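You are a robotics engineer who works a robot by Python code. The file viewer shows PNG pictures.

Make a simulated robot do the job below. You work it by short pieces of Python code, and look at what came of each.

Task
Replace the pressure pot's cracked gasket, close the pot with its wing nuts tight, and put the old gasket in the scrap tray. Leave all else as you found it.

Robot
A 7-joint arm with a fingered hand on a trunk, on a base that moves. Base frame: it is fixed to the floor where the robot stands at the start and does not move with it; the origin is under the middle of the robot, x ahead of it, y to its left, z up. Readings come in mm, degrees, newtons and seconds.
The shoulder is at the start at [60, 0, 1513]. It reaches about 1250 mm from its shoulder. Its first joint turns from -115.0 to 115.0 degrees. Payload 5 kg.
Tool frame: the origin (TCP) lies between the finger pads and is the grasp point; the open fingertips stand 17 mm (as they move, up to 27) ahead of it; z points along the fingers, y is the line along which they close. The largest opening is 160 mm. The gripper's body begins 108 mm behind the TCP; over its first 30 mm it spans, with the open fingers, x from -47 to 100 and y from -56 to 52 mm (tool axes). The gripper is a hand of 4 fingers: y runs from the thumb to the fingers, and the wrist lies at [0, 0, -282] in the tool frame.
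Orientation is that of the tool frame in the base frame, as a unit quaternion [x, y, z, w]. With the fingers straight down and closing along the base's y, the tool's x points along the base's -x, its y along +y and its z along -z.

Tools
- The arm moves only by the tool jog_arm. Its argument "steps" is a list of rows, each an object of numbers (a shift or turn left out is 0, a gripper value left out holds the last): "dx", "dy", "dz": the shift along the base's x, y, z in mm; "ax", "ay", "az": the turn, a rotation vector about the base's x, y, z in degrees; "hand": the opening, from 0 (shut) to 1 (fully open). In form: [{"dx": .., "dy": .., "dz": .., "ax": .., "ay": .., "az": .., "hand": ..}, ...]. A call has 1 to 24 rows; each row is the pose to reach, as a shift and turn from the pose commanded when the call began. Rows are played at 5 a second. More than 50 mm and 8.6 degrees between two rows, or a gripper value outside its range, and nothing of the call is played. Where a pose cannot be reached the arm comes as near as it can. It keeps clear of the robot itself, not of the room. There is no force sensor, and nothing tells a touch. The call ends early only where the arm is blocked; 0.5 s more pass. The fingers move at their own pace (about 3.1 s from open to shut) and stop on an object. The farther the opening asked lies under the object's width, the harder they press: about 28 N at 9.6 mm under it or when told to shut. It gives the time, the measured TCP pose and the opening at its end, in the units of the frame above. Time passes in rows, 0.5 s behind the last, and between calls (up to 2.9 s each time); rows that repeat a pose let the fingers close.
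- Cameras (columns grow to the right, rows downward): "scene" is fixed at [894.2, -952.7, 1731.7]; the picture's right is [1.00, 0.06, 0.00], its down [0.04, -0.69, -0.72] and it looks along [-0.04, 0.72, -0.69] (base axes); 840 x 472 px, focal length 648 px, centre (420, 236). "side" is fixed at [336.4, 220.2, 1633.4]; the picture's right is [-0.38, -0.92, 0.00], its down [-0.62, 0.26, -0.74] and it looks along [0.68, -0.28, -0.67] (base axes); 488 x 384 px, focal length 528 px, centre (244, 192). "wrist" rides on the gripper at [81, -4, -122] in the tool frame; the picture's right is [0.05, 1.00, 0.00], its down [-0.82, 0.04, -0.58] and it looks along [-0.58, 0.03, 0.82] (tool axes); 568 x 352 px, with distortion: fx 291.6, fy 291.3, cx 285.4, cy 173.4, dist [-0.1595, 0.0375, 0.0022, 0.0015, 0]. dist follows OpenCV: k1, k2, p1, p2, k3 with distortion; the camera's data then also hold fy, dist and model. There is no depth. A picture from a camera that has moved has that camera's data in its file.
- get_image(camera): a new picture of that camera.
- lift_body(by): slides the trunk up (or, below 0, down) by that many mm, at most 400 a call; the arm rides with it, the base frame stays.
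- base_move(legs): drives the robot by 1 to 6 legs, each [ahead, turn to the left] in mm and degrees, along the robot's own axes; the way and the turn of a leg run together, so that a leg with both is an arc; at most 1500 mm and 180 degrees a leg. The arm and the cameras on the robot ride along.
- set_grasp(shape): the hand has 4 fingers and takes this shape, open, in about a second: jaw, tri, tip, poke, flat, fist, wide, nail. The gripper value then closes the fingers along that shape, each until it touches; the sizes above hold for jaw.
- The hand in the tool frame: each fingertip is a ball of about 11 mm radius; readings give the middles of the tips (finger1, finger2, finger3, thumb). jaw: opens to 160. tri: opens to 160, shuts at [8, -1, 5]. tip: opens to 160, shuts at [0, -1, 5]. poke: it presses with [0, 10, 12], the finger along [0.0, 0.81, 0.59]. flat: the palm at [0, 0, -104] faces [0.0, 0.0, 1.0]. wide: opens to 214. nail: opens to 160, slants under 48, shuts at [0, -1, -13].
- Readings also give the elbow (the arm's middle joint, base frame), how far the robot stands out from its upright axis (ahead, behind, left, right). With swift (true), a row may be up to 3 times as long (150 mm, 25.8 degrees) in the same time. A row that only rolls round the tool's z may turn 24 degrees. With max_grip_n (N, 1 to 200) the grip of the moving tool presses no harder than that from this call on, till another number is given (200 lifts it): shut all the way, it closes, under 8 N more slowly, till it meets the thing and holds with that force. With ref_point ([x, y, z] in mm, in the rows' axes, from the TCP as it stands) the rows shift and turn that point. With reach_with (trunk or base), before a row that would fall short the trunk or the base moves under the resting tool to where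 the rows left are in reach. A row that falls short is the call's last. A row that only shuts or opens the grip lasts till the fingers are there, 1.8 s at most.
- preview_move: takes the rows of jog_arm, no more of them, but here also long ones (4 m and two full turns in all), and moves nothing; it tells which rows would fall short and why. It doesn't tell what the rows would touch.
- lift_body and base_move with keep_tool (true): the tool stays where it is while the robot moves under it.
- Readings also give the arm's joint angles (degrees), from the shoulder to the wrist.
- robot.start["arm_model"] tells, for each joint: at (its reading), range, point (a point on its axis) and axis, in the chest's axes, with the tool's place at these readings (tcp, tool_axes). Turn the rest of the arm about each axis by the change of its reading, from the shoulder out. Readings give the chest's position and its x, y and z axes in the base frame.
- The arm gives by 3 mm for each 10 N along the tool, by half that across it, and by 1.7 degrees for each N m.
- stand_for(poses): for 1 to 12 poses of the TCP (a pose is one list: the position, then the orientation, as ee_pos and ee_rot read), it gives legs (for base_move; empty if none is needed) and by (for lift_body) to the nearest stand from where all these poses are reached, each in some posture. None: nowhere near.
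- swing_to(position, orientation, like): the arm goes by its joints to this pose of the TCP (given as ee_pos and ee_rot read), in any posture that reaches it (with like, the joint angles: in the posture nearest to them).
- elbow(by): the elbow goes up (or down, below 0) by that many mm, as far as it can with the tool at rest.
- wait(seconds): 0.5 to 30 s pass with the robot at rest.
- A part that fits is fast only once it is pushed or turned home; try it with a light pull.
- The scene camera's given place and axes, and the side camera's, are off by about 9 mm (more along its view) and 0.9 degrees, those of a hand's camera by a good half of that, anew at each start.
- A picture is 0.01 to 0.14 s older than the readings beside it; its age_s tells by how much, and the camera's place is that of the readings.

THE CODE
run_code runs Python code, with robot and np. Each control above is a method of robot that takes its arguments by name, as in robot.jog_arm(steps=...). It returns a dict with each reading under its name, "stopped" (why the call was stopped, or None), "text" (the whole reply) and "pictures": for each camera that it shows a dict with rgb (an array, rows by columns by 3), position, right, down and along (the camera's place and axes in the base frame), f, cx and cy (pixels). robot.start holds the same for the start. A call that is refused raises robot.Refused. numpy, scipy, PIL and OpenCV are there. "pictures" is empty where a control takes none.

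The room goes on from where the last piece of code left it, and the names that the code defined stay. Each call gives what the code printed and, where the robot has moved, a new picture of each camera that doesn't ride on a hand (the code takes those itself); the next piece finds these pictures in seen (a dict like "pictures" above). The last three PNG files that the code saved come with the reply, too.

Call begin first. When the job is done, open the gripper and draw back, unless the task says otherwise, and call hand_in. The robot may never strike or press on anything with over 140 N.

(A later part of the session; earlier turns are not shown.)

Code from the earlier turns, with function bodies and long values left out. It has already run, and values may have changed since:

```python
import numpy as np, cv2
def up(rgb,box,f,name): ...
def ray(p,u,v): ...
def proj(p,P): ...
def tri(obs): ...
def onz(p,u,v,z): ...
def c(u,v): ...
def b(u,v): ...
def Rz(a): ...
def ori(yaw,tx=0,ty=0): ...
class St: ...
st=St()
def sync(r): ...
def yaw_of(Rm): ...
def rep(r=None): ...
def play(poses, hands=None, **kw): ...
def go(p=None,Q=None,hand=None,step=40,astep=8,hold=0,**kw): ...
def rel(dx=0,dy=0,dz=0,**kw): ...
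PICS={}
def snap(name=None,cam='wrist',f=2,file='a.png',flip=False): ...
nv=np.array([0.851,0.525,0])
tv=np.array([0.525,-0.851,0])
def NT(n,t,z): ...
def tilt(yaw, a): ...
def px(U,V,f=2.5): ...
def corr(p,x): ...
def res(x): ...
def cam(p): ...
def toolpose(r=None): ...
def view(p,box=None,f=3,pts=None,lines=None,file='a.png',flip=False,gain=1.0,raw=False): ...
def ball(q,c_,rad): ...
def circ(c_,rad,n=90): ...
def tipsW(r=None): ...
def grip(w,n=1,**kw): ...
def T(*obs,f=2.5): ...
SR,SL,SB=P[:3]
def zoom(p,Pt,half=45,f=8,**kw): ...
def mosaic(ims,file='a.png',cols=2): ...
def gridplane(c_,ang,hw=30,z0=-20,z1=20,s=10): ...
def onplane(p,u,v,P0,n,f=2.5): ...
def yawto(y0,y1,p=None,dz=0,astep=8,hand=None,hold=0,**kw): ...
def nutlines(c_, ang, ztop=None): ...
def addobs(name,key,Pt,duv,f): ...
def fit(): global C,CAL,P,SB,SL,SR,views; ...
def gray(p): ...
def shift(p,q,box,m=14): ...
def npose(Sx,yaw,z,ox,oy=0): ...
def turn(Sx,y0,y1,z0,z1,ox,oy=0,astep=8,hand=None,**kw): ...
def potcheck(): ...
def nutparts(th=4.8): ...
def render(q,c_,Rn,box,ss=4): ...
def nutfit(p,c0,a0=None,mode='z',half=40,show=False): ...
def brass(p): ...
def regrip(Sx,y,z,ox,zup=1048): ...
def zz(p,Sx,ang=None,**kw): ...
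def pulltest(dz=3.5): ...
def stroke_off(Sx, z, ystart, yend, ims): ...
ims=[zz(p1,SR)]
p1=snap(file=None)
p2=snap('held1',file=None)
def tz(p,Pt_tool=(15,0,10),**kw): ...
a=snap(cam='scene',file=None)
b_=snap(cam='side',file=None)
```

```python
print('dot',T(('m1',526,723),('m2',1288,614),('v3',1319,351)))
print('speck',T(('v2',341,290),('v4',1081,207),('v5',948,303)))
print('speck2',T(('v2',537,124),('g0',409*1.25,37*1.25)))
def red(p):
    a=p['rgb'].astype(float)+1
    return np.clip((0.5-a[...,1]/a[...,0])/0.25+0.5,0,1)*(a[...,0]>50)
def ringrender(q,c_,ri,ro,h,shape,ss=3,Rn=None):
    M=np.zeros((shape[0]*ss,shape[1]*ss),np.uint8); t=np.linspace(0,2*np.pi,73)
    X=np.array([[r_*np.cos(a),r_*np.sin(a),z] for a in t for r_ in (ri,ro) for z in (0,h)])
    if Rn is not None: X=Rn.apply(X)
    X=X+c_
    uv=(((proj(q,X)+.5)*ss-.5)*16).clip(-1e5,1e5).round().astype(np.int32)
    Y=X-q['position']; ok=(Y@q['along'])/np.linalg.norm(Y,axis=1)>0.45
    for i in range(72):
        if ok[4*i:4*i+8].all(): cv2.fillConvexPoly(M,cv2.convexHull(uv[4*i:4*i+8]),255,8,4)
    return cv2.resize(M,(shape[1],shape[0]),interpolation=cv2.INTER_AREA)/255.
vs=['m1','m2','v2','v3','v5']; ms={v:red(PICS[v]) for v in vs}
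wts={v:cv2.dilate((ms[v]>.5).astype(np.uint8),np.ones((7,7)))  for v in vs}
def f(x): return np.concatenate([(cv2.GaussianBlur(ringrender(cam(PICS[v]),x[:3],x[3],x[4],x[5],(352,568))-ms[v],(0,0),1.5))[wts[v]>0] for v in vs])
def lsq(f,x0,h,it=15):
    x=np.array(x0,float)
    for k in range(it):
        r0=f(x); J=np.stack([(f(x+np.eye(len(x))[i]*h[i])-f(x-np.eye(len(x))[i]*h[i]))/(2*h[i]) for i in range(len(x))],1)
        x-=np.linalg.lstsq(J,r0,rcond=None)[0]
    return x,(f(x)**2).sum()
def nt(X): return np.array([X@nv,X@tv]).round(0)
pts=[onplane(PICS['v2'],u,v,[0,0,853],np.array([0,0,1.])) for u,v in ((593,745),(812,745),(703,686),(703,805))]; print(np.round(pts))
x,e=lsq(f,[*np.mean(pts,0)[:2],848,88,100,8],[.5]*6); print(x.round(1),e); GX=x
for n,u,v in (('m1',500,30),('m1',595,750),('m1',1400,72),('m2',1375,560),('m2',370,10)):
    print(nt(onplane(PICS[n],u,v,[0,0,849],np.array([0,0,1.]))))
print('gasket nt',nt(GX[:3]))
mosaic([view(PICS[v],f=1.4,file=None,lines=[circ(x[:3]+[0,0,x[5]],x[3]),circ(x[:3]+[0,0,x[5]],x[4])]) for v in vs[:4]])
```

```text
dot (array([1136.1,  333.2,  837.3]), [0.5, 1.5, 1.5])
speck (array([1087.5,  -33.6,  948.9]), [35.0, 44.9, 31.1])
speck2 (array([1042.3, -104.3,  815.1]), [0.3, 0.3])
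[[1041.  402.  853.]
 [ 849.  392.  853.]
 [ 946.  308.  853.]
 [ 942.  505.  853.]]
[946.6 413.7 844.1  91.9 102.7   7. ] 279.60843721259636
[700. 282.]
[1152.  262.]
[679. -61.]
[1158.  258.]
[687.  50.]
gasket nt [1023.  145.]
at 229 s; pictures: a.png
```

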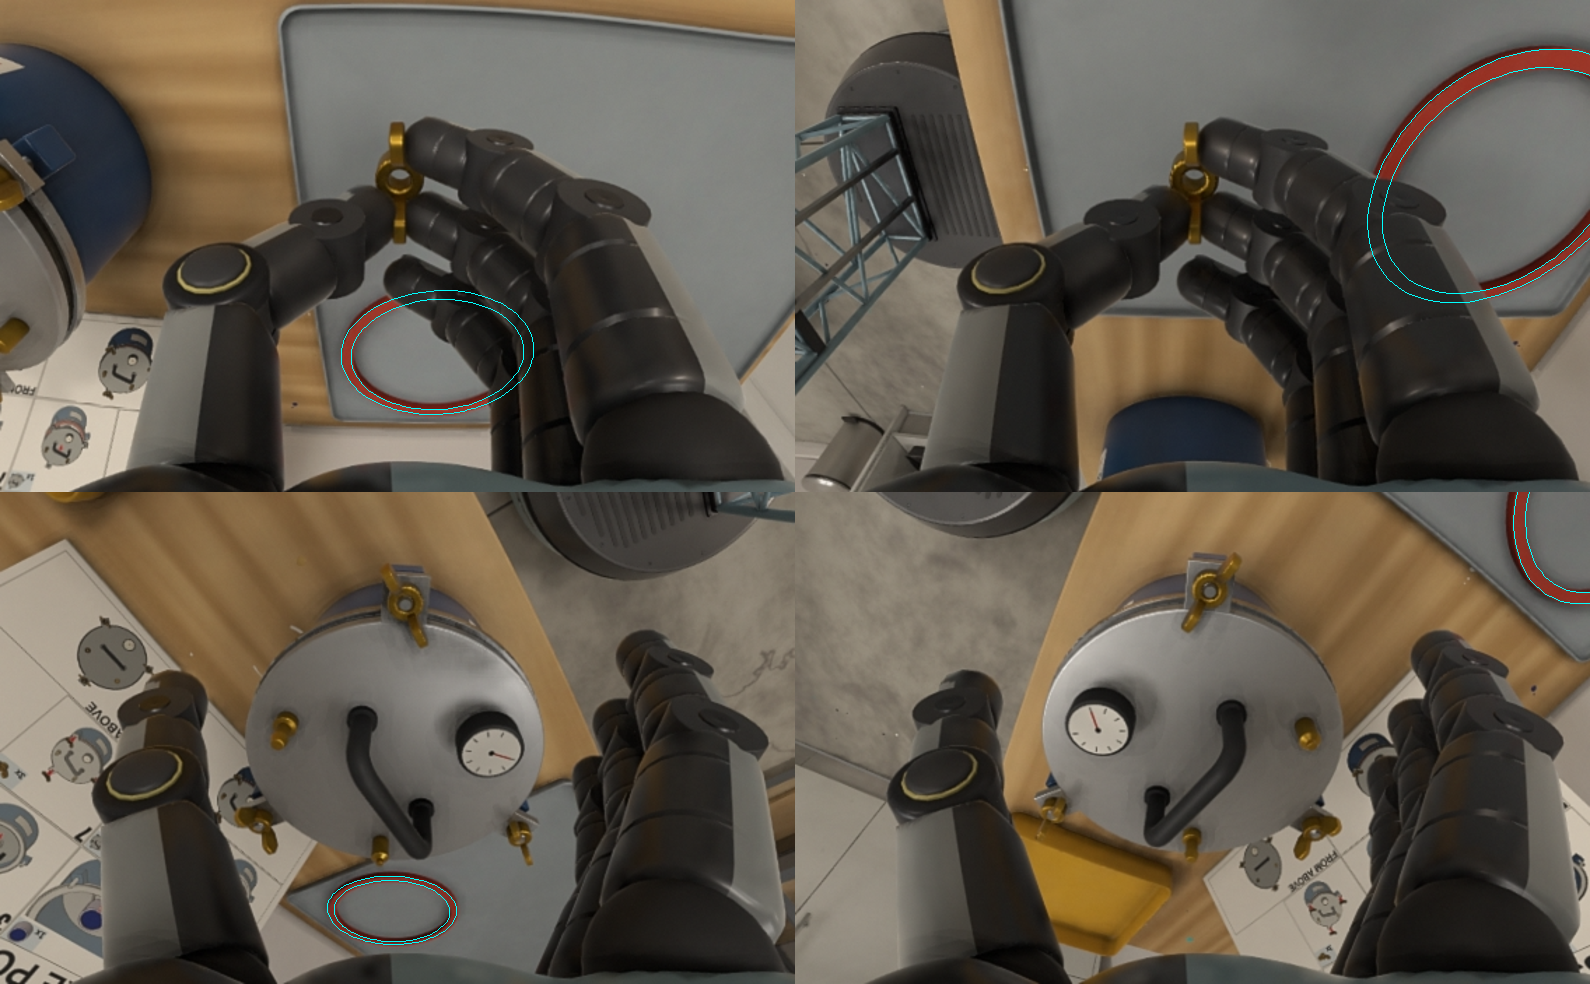

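```python
NPOS=[NT(835,220,844),NT(740,220,844),NT(780,130,844)]
go(*npose(NPOS[0],-58,900,15),step=25); st.yaw=-58
go(*npose(NPOS[0],-58,874,15),step=10,hold=1); rep()
ref=snap(file=None); ims=[tz(ref)]
for z in (871,869,867,865,863):
    go(*npose(NPOS[0],-58,z,15),hold=2); p=snap(file=None)
    sn=shift(ref,p,(272,90,300,140),m=6); sg=shift(ref,p,(0,20,180,150),m=12)
    print(z,(np.array(st.r['ee_pos'])-st.p).round(1),'nut',sn,'bg',sg); ims.append(tz(p))
    if np.hypot(*sn[:2])>0.8: break
mosaic(ims[-4:]); view(p,f=2,file='b.png')
```

```text
t 232.0 pos [834.3, 239.0, 874.6] err [0.3 0.6 0.6] yaw -58.4 rerr [-0.1 -0.1 -0.4] w 0.0 J [-38.9, 59.9, -23.3, 105.8, 51.9, 25.7, -22.0]  
871 [-0.8  1.4  0.3] nut [0.03 0.03 1.  ] bg [ 0.   10.75  0.9 ]
869 [-1.7  0.8  1.5] nut [0.04 0.04 0.98] bg [ 0.   12.    0.78]
867 [-0.8  0.7  0. ] nut [0.02 0.02 0.98] bg [ 0.   12.    0.62]
865 [-1.5 -0.   0.2] nut [0.02 0.02 0.98] bg [ 0.   12.    0.54]
863 [-1.5 -0.   1. ] nut [0.   0.07 0.97] bg [ 0.   12.    0.41]
at 236 s; pictures: scene, side, a.png, b.png
```

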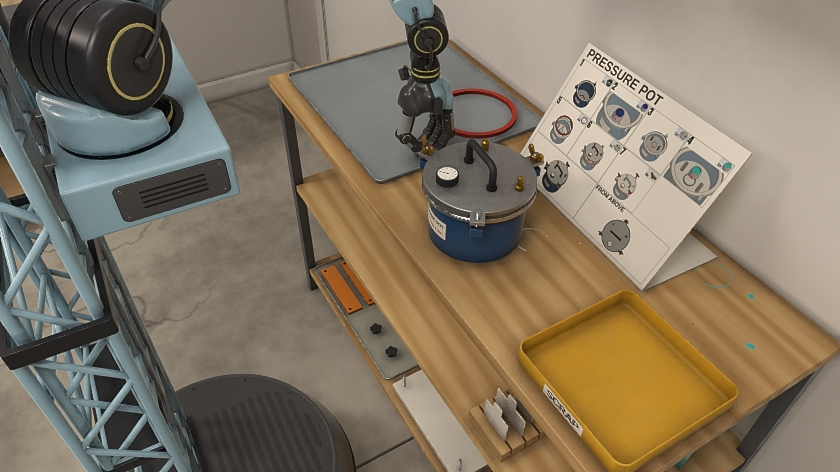

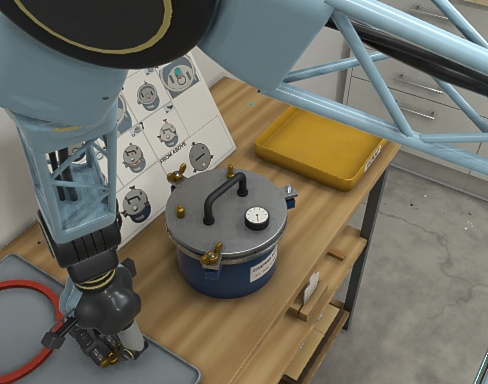

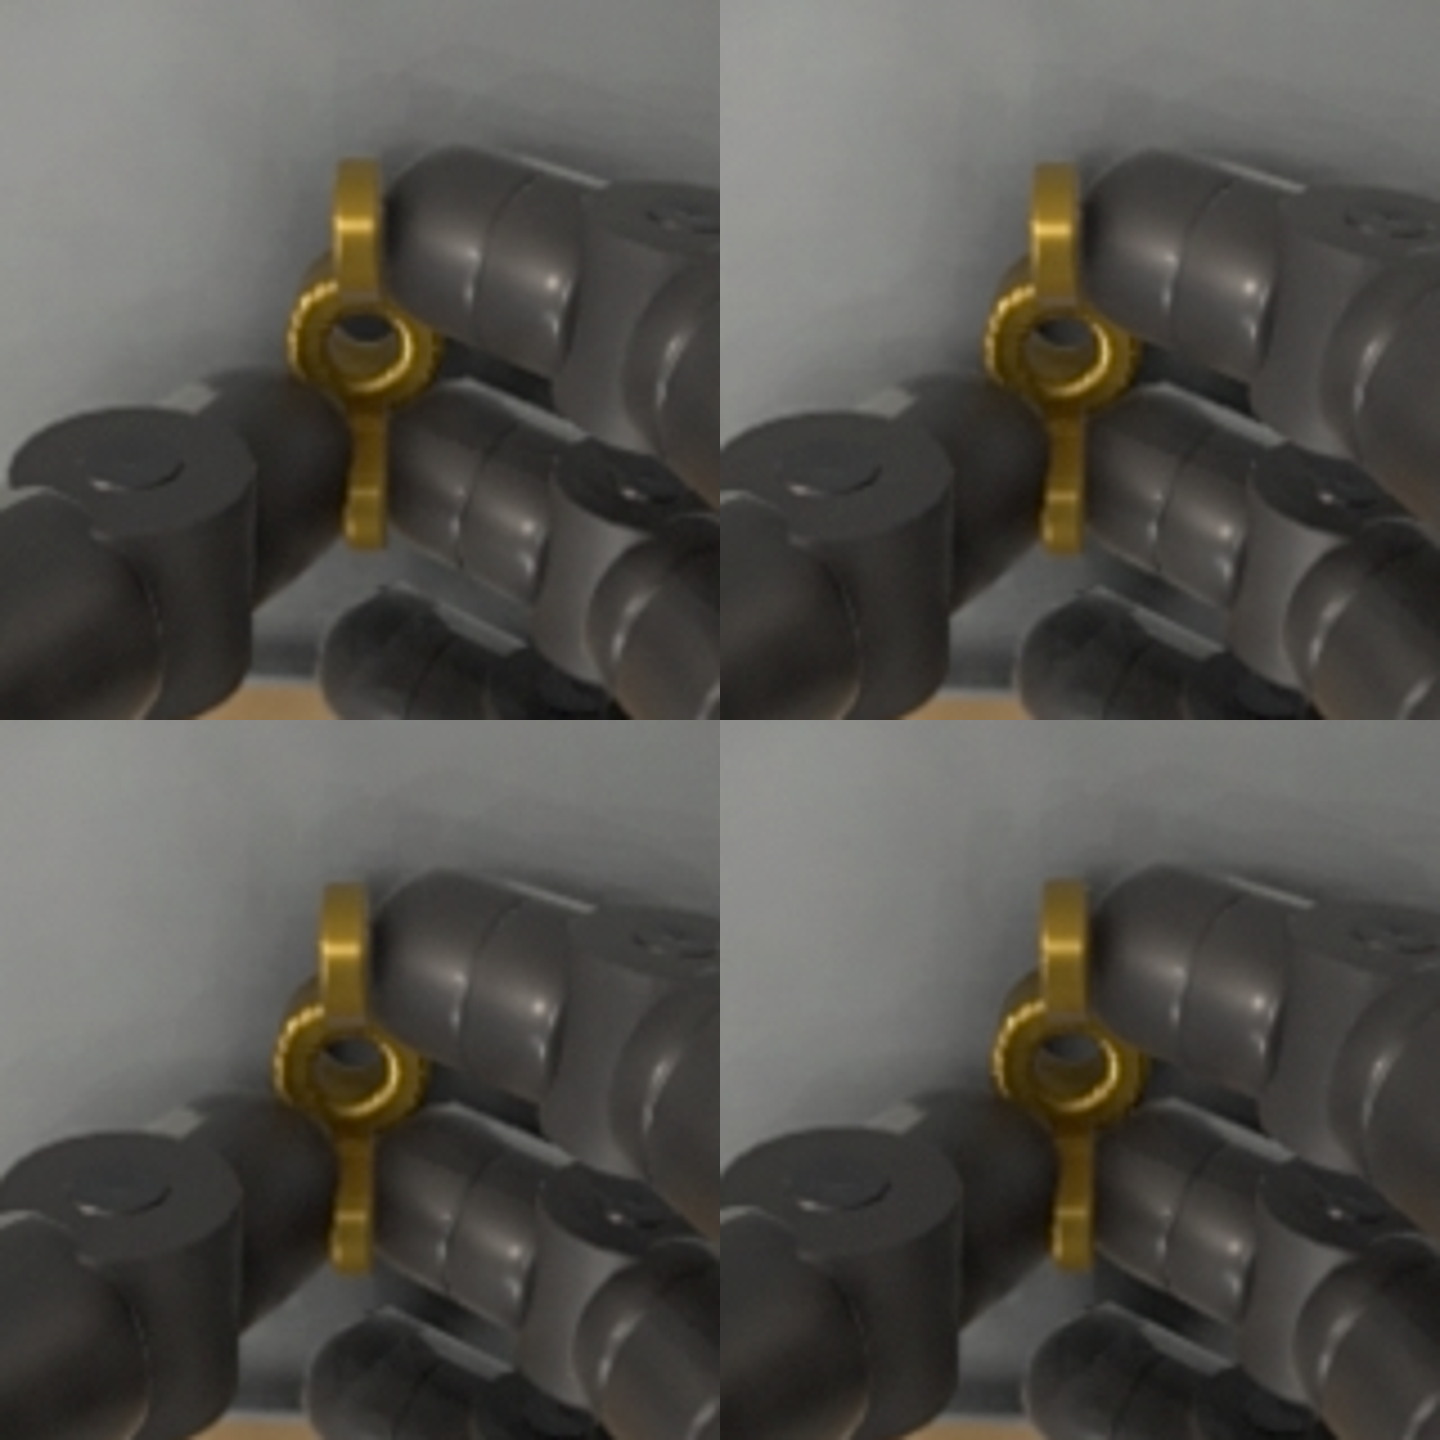

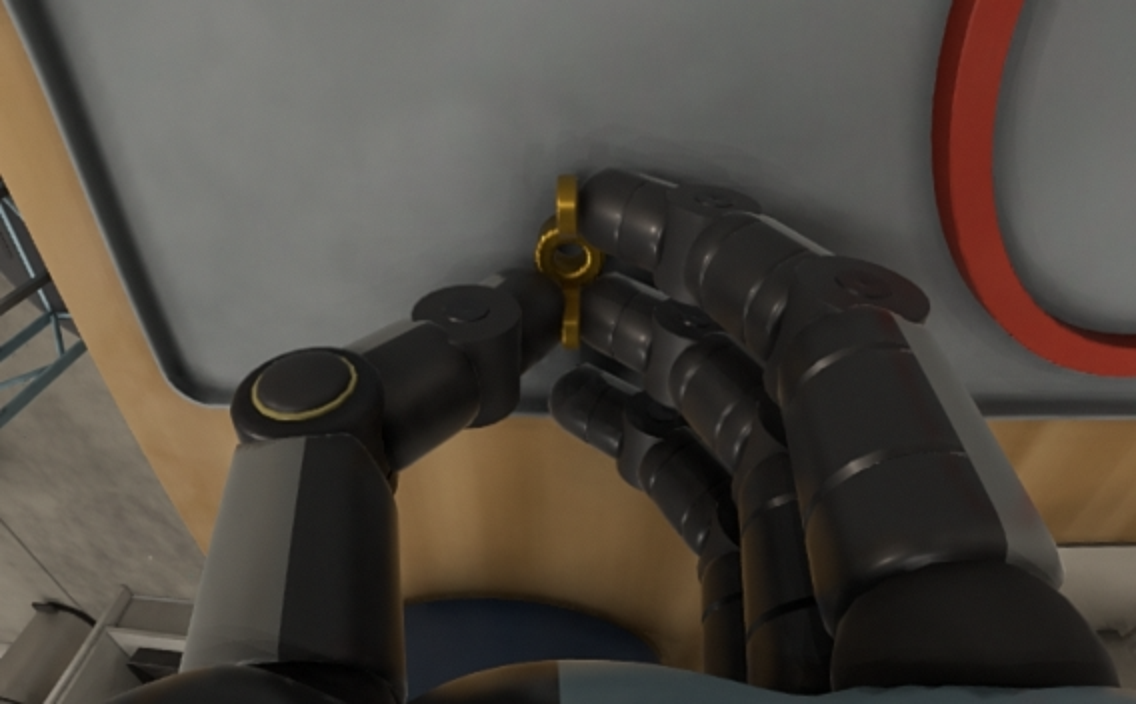

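```python
prev=snap(file=None)
for z in (861.5,860,858.5,857):
    go(*npose(NPOS[0],-58,z,15),hold=2); p=snap(file=None)
    sn=shift(ref,p,(272,90,300,140),m=6); sg=shift(prev,p,(70,170,110,210),m=6); sg2=shift(prev,p,(480,130,560,192),m=6); f3=shift(ref,p,(275,180,320,220),m=5); prev=p
    print(z,(np.array(st.r['ee_pos'])-st.p).round(1),'nut',sn,'corner',sg,'ring',sg2,'f3',f3)
    if np.hypot(*sn[:2])>0.6 or sg[1]<0.7: break
mosaic([tz(ref),tz(p)])
```

```text
861.5 [-1.5 -0.   2. ] nut [-0.07  0.4   0.97] corner [-0.52  0.52  1.  ] ring [0.18 0.28 1.  ] f3 [-1.41  0.94  0.84]
at 236 s; pictures: scene, side, a.png
```

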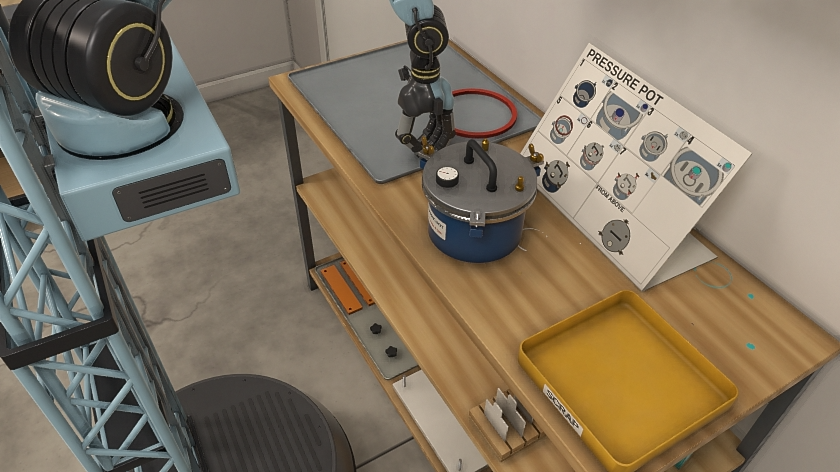

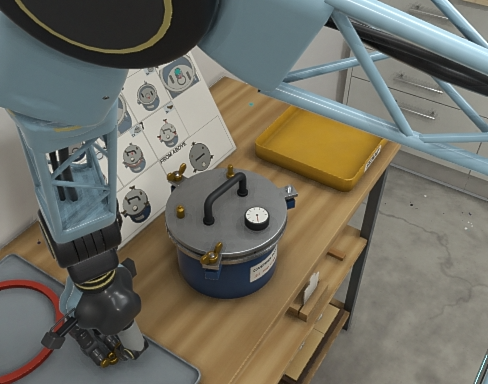

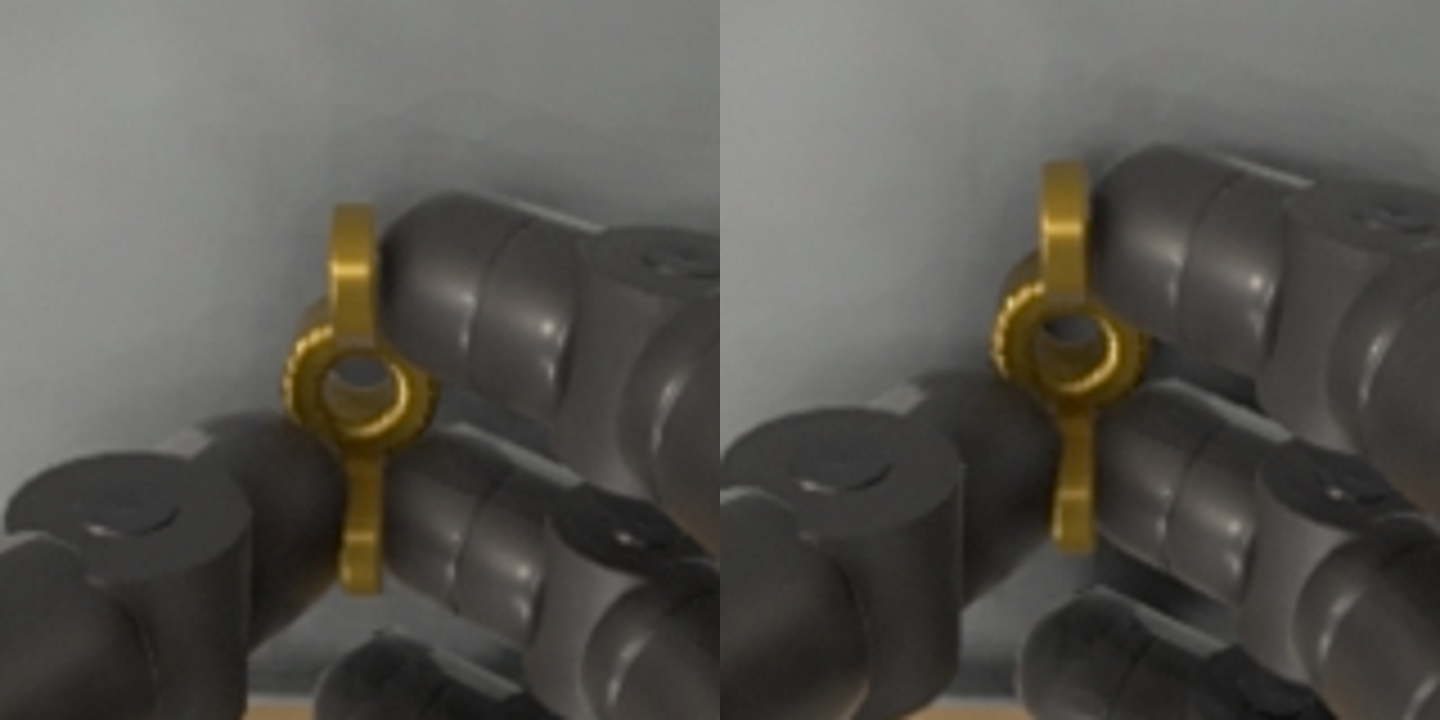

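```python
go(*npose(NPOS[0],-58,862.5,15),hold=1)
grip(10,2); grip(28,2); p1=snap(file=None); i1=tz(p1)
rel(dz=40,step=10,hold=1); p2=snap('n0',file=None); rep()
NZ=841.5+10.5
c_,a,e=nutfit(p2,[*NPOS[0][:2],NZ],122,mode='xy'); print(c_.round(1),a,e,NPOS[0])
mosaic([i1,zz(p2,c_,a)])
```

```text
t 241.7 pos [832.9, 239.5, 903.7] err [-1.1  1.1  1.2] yaw -58.2 rerr [-0.2 -0.  -0.2] w 28.4 J [-40.2, 57.3, -25.1, 107.0, 50.4, 27.5, -20.7]  
[824.5 251.9 852. ] 124.62360049036593 195.37922472660065 [826.085 251.155 844.   ]
at 242 s; pictures: scene, side, a.png
```

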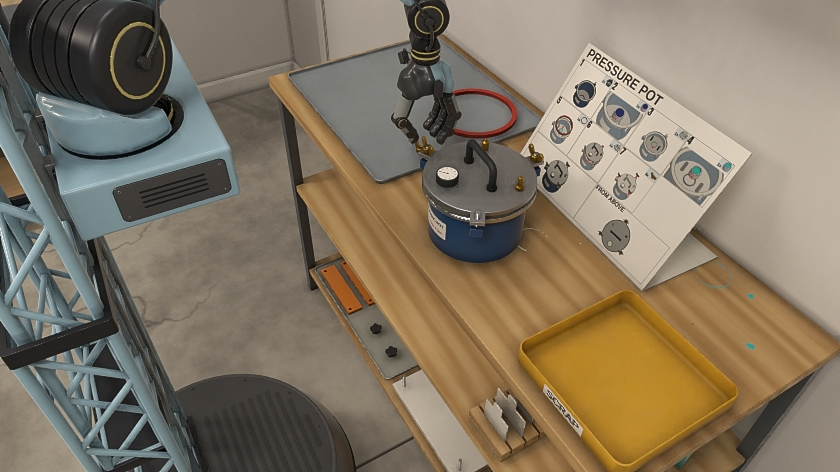

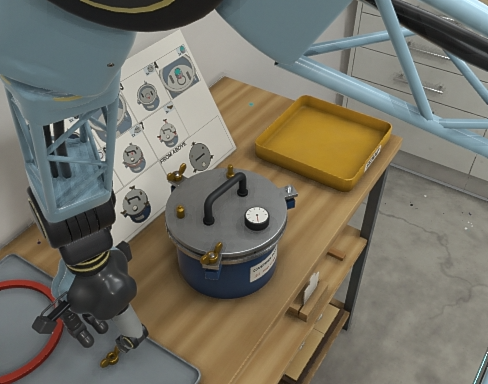

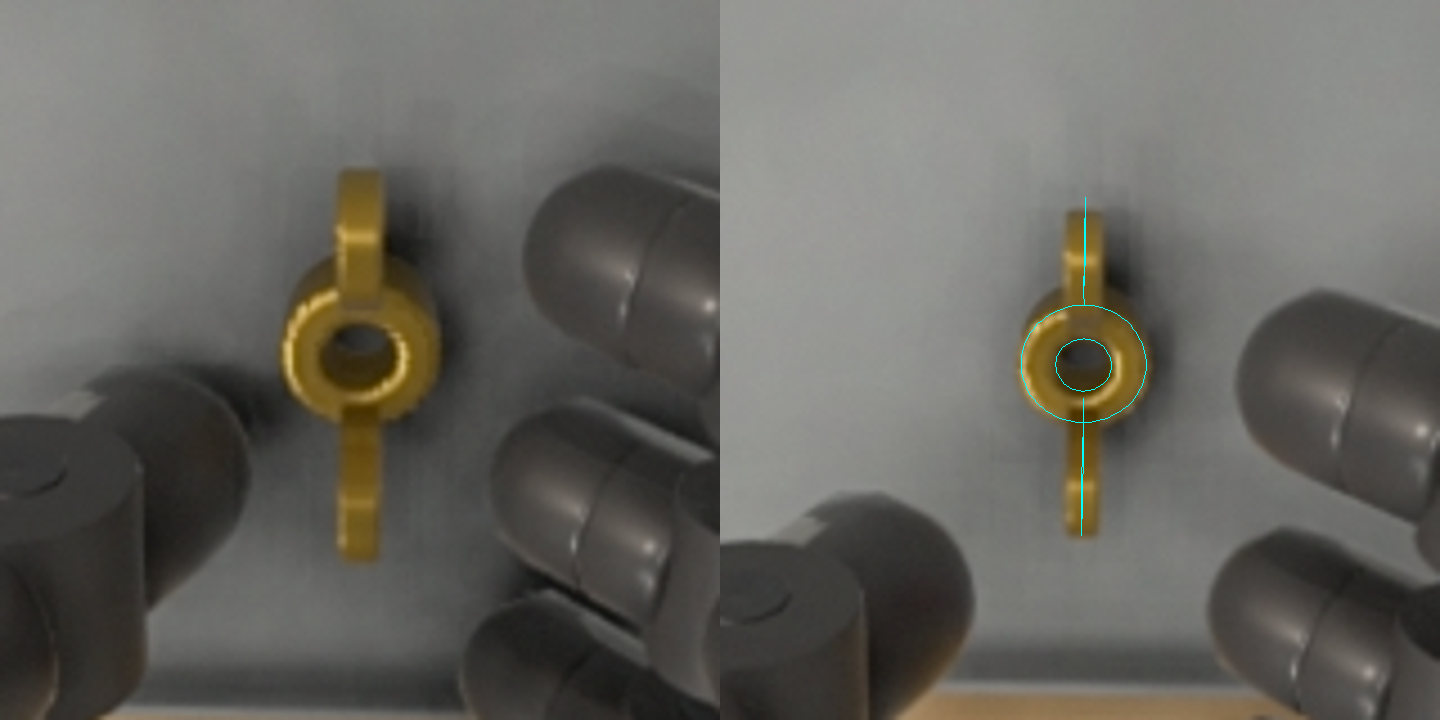

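```python
NPOS[0]=c_.copy()
rel(dz=170); go(*npose(SL,-58,1075,0)); st.yaw=-58; st.ox=0
E=[]
for y in (-120,-180,-241.6):
    yawto(st.yaw,y,astep=20,hold=1); rep(); E.append(np.array(st.r['ee_pos'])-st.p)
grip(30)
go(*npose(SL,-241.6,1030,15),step=20,hold=1); rep(); E.append(np.array(st.r['ee_pos'])-st.p); print(np.mean(E,0))
p=snap('l0',file=None); print(nutfit(p,SL,118)); mosaic([zz(p,SL,118.4)],cols=1); view(p,f=2,file='b.png'); st.ox=15
```

```text
t 246.0 pos [848.9, 65.2, 1076.2] err [-0.3  1.5  1.2] yaw -120.3 rerr [ 0.2  0.1 -0.3] w 28.3 J [-48.4, 40.5, -50.5, 126.9, 54.5, 38.1, 20.1]  
t 247.1 pos [850.0, 63.1, 1076.1] err [ 0.8 -0.6  1.1] yaw 179.5 rerr [ 0.1 -0.1 -0.5] w 28.3 J [-55.7, 48.1, -61.2, 127.0, 64.3, 46.5, 72.7]  
t 248.4 pos [848.5, 62.8, 1075.4] err [-0.7 -0.9  0.4] yaw 118.2 rerr [ 0.  -0.2 -0.2] w 28.3 J [-60.7, 56.2, -69.4, 127.2, 71.2, 55.2, 129.5]  
t 250.2 pos [840.8, 76.8, 1029.6] err [-1.2 -0.1 -0.4] yaw 118.4 rerr [ 0.  -0.2  0. ] w 30.2 J [-59.3, 59.6, -64.2, 126.6, 76.8, 52.8, 127.9]  
[-0.33926327 -0.0110242   0.575     ]
(array([849.81438299,  64.08548432, 991.00775264]), np.float64(118.96046129488374), np.float64(164.84476989389412))
at 250 s; pictures: scene, side, a.png, b.png
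```

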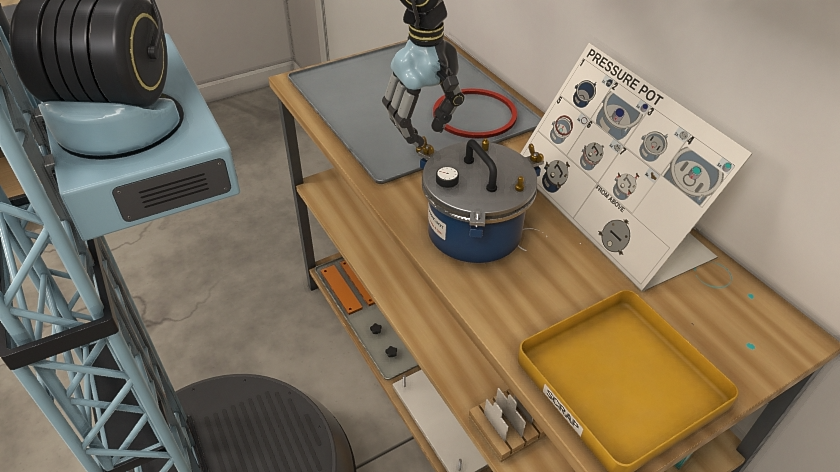

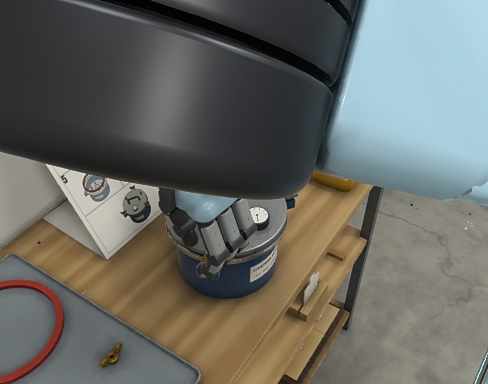

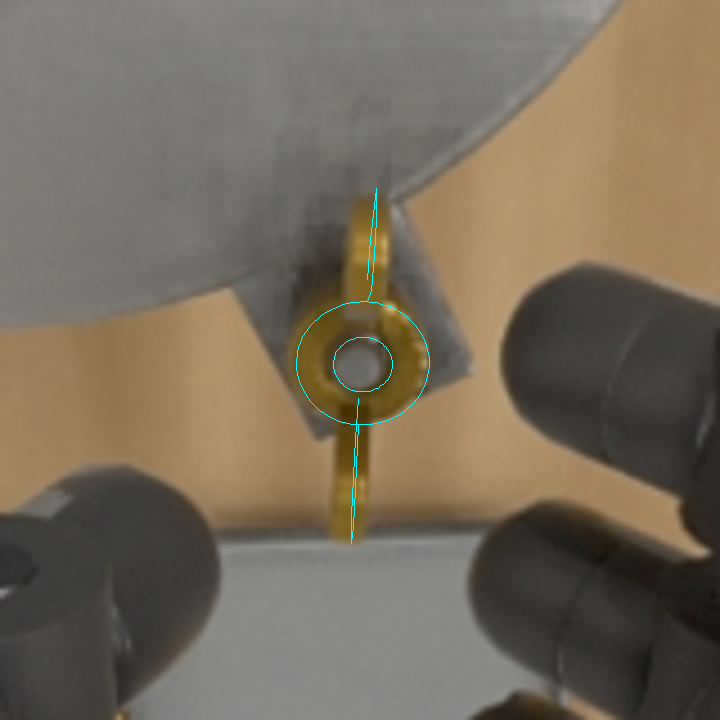

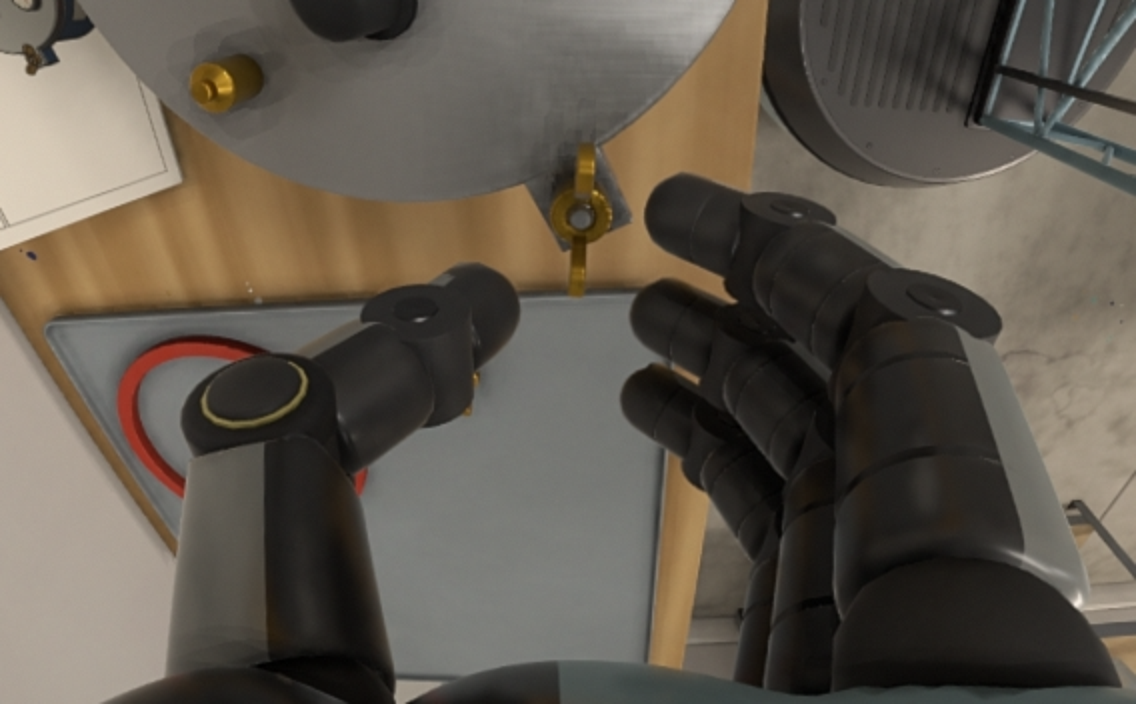

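```python
st.p=st.p+[-0.3,0,0.5]
go(*npose(SL,-241.6,1060,0)); yawto(-241.6,-150,astep=20)
print(st.r['elbow']); st.r=robot.elbow(by=200); print(st.r['elbow']); rep()
yawto(-150,-241.6,astep=20,hold=1); rep(); print(st.r['elbow'])
go(*npose(SL,-241.6,1025,15),step=20); go(*npose(SL,-241.6,1003.8,15),step=8,hold=1); rep()
p=snap(file=None); print(nutfit(p,SL,118)); ims=[zz(p,SL,118.4)]
grip(0,3,max_grip_n=20)
turn(SL,-241.6,-211.6,1003.8,1003.9,15,astep=4); turn(SL,-211.6,-85,1003.9,1004.4,15,astep=7); rep()
p=snap(file=None); ims.append(zz(p,SL)); grip(30,2); p=snap(file=None); ims.append(zz(p,SL)); print(nutfit(p,SL)); potcheck(); mosaic(ims); view(p,f=2,file='b.png')
```

```text
[528.8, 123.5, 1668.1]
[631.8, -12.4, 1742.1]
t 254.5 pos [850.0, 63.7, 1060.5] err [0.8 0.  0.5] yaw -150.3 rerr [ 0.   0.  -0.3] w 30.2 J [-24.0, 32.1, -20.2, 127.1, 26.1, 24.7, 74.9]  
t 256.0 pos [848.4, 64.4, 1060.5] err [-0.8  0.7  0.5] yaw 118.3 rerr [ 0.2  0.1 -0.1] w 30.2 J [-41.8, 38.3, -42.0, 127.1, 50.3, 33.0, 144.9]  
[574.4, 59.5, 1711.8]
t 258.1 pos [842.0, 76.6, 1003.7] err [-0.  -0.3 -0.1] yaw 118.5 rerr [0.1 0.2 0.1] w 30.2 J [-37.8, 43.3, -34.9, 126.2, 57.2, 28.1, 140.5]  
(array([850.38096749,  64.43849815, 991.70676073]), np.float64(118.41803733860384), np.float64(208.07194701267824))
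t 266.5 pos [851.2, 47.5, 1005.2] err [ 0.7 -1.2  0.8] yaw -85.0 rerr [-0.1 -0.1  0. ] w 0.1 J [-6.5, 36.6, -1.5, 127.8, 3.3, 15.6, 29.0]  
(array([849.16331769,  63.68594565, 989.84176858]), np.float64(102.90070497841698), np.float64(187.37543747582205))
pot shift px scene [ 0.08 -0.06  0.94] side [-0.07 -0.03  0.93]
at 268 s; pictures: scene, side, a.png, b.png
```

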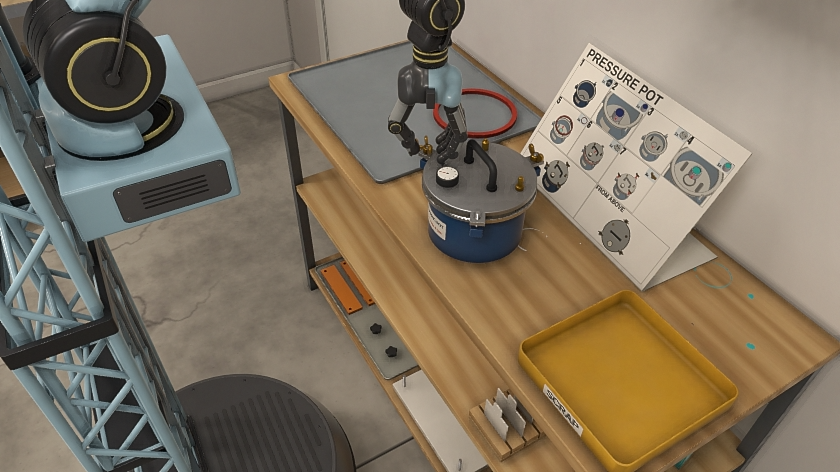

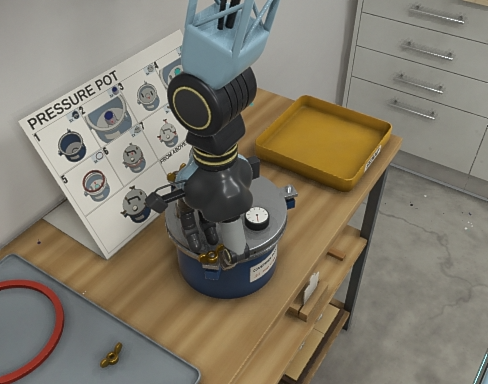

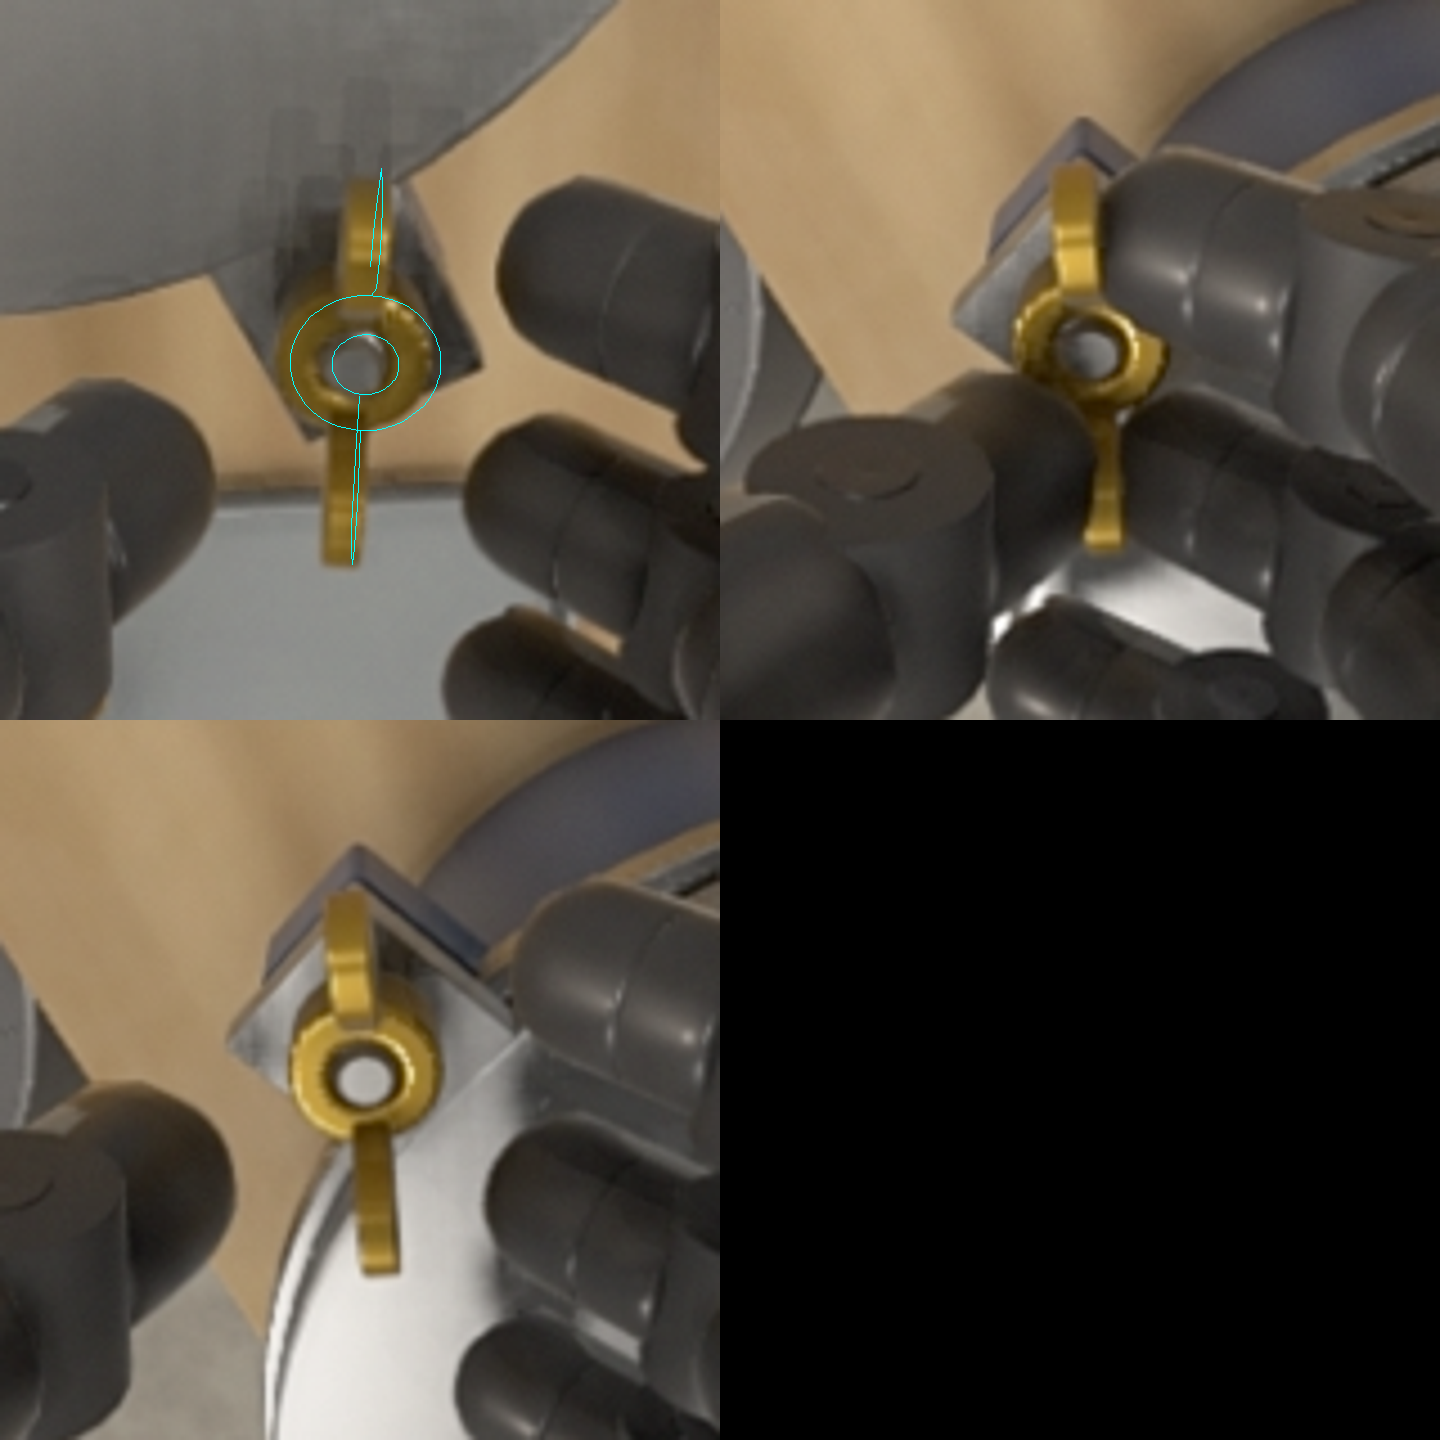

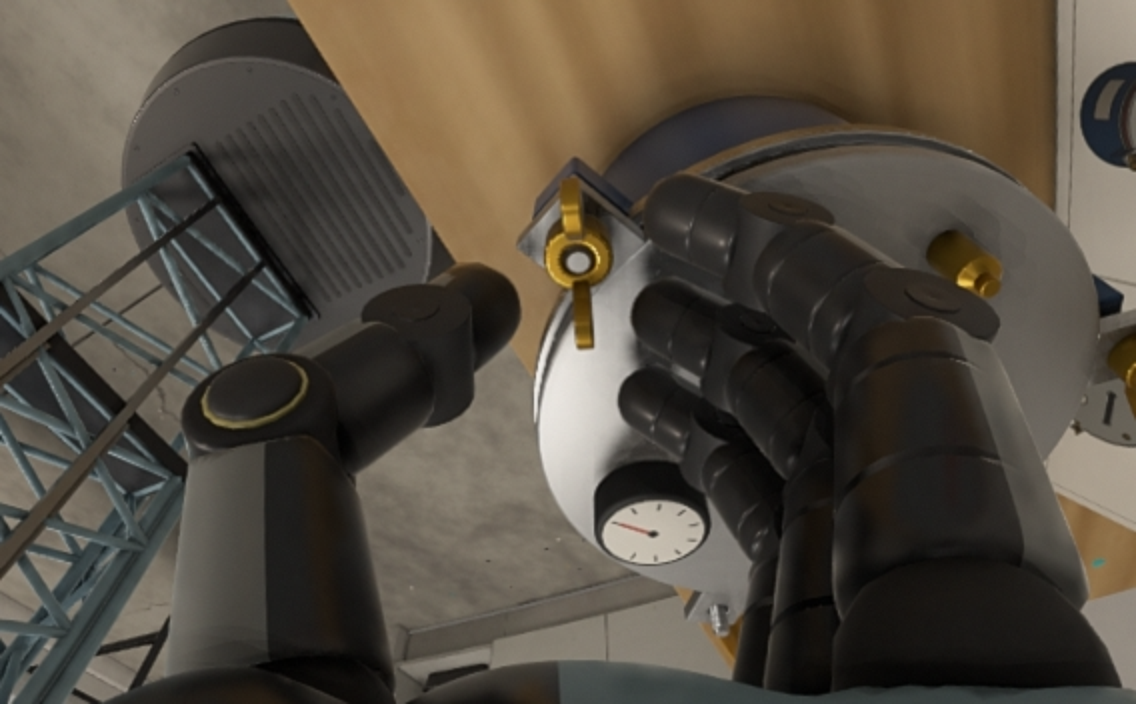

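```python
def stroke(Sx,z,ystart,yend,ox,dz,N=15,ims=None,release=True):
    p=snap(file=None); c_,a,e=nutfit(p,Sx)
    y0=ystart+((a-ystart+90)%180-90)
    print('nut',c_.round(1),'ang %.1f'%a,'err %.0f'%e,'grip at yaw %.1f'%y0)
    assert abs(y0-ystart)<25
    if ims is not None: ims.append(zz(p,Sx))
    regrip(Sx,y0,z,ox); J=st.r['joint angles']; grip(0,2,max_grip_n=N)
    turn(Sx,y0,yend,z,z+dz,ox,astep=7.2); print('  J7 %.0f -> %.0f'%(J[6],st.r['joint angles'][6]),(np.array(st.r['ee_pos'])-st.p).round(1))
    if release: grip(30,2)
def pull(Sx,n=2,box=(225,70,268,130)):
    robot.wait(seconds=0.5); p1=snap(file=None); ims=[zz(p1,Sx)]; z0=st.r['ee_pos'][2]
    for k in range(n):
        rel(dz=2,hold=2); p2=snap(file=None)
        print('  pull',2*k+2,'rise %.1f'%(st.r['ee_pos'][2]-z0),'err %.1f'%(st.r['ee_pos'][2]-st.p[2]),'nut',shift(p1,p2,(272,90,300,140),m=10),'lug',shift(p1,p2,box,m=10))
    ims.append(zz(p2,Sx)); return ims
stroke(SL,1004.2,-257,-85,15,0.6); stroke(SL,1004.8,-257,-85,15,0.6,release=False)
mosaic(pull(SL,box=(255,72,282,130))); potcheck()
```

```text
nut [849.2  63.7 989.8] ang 102.9 err 189 grip at yaw -257.1
  J7 156 -> 32 [ 0.5 -1.4  0.4]
nut [849.8  63.8 989.2] ang 101.2 err 166 grip at yaw -258.8
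  J7 158 -> 33 [-0.4 -2.5  0.4]
  pull 2 rise 0.3 err -1.3 nut [ 0.1  -0.01  0.99] lug [0.1  0.08 0.99]
  pull 4 rise 0.8 err -2.8 nut [ 0.38 -0.43  0.98] lug [ 0.41 -0.43  0.99]
pot shift px scene [ 0.09 -0.08  0.93] side [-0.14 -0.    0.94]
at 299 s; pictures: scene, side, a.png
```

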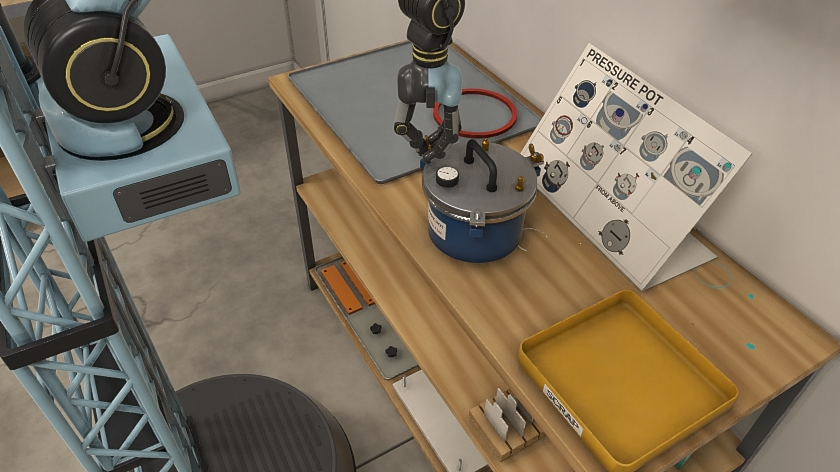

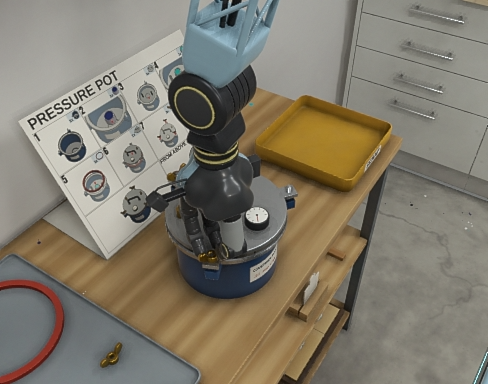

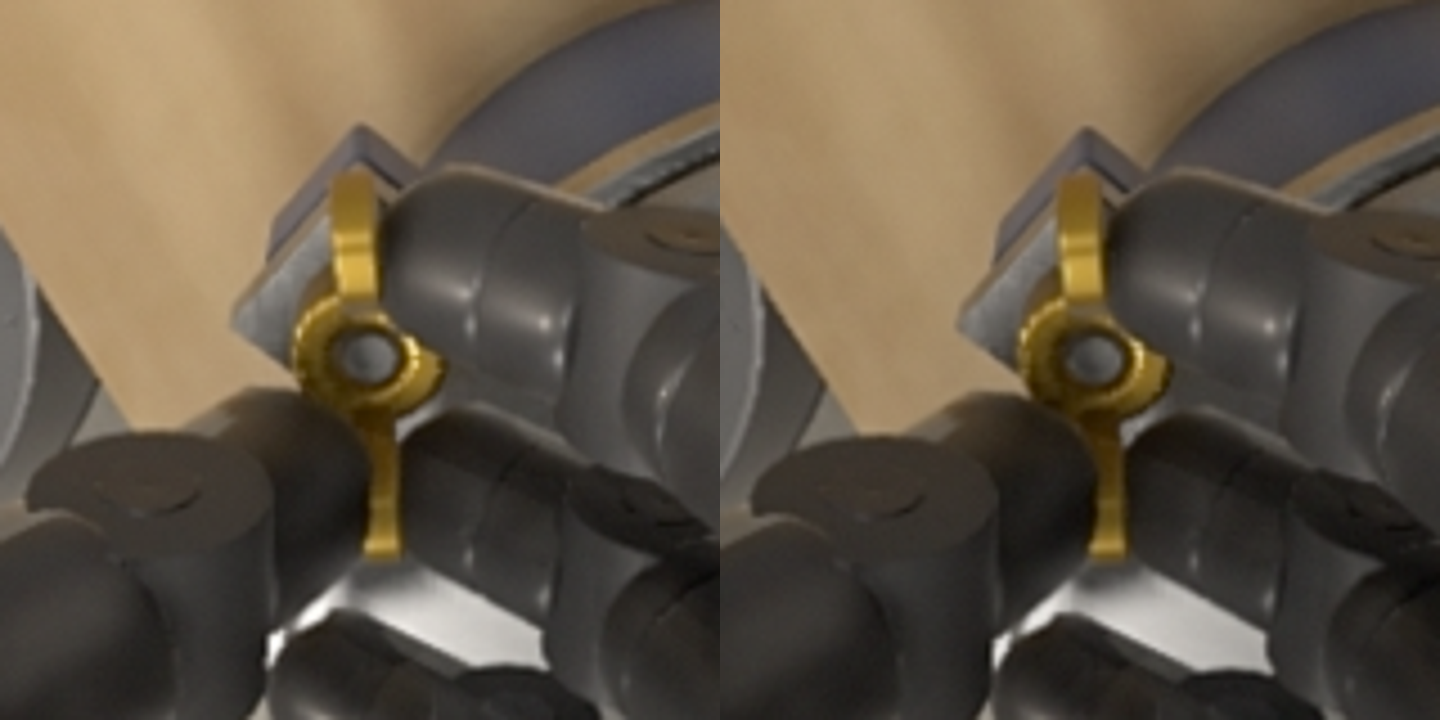

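```python
rel(dz=-4,step=2); grip(30,2)
stroke(SL,1005.3,-257,-85,15,0.6,release=False)
mosaic(pull(SL,box=(255,72,282,130))); potcheck()
```

```text
nut [849.7  63.8 991.2] ang 102.4 err 173 grip at yaw -257.6
  J7 158 -> 38 [-0.4 -0.1  0.6]
  pull 2 rise 0.5 err -0.9 nut [ 0.29 -0.26  0.99] lug [ 0.29 -0.23  0.99]
  pull 4 rise 2.0 err -1.4 nut [ 0.91 -0.41  0.98] lug [ 0.98 -0.41  0.99]
pot shift px scene [ 0.1  -0.09  0.93] side [-0.14 -0.01  0.94]
at 317 s; pictures: scene, side, a.png
```

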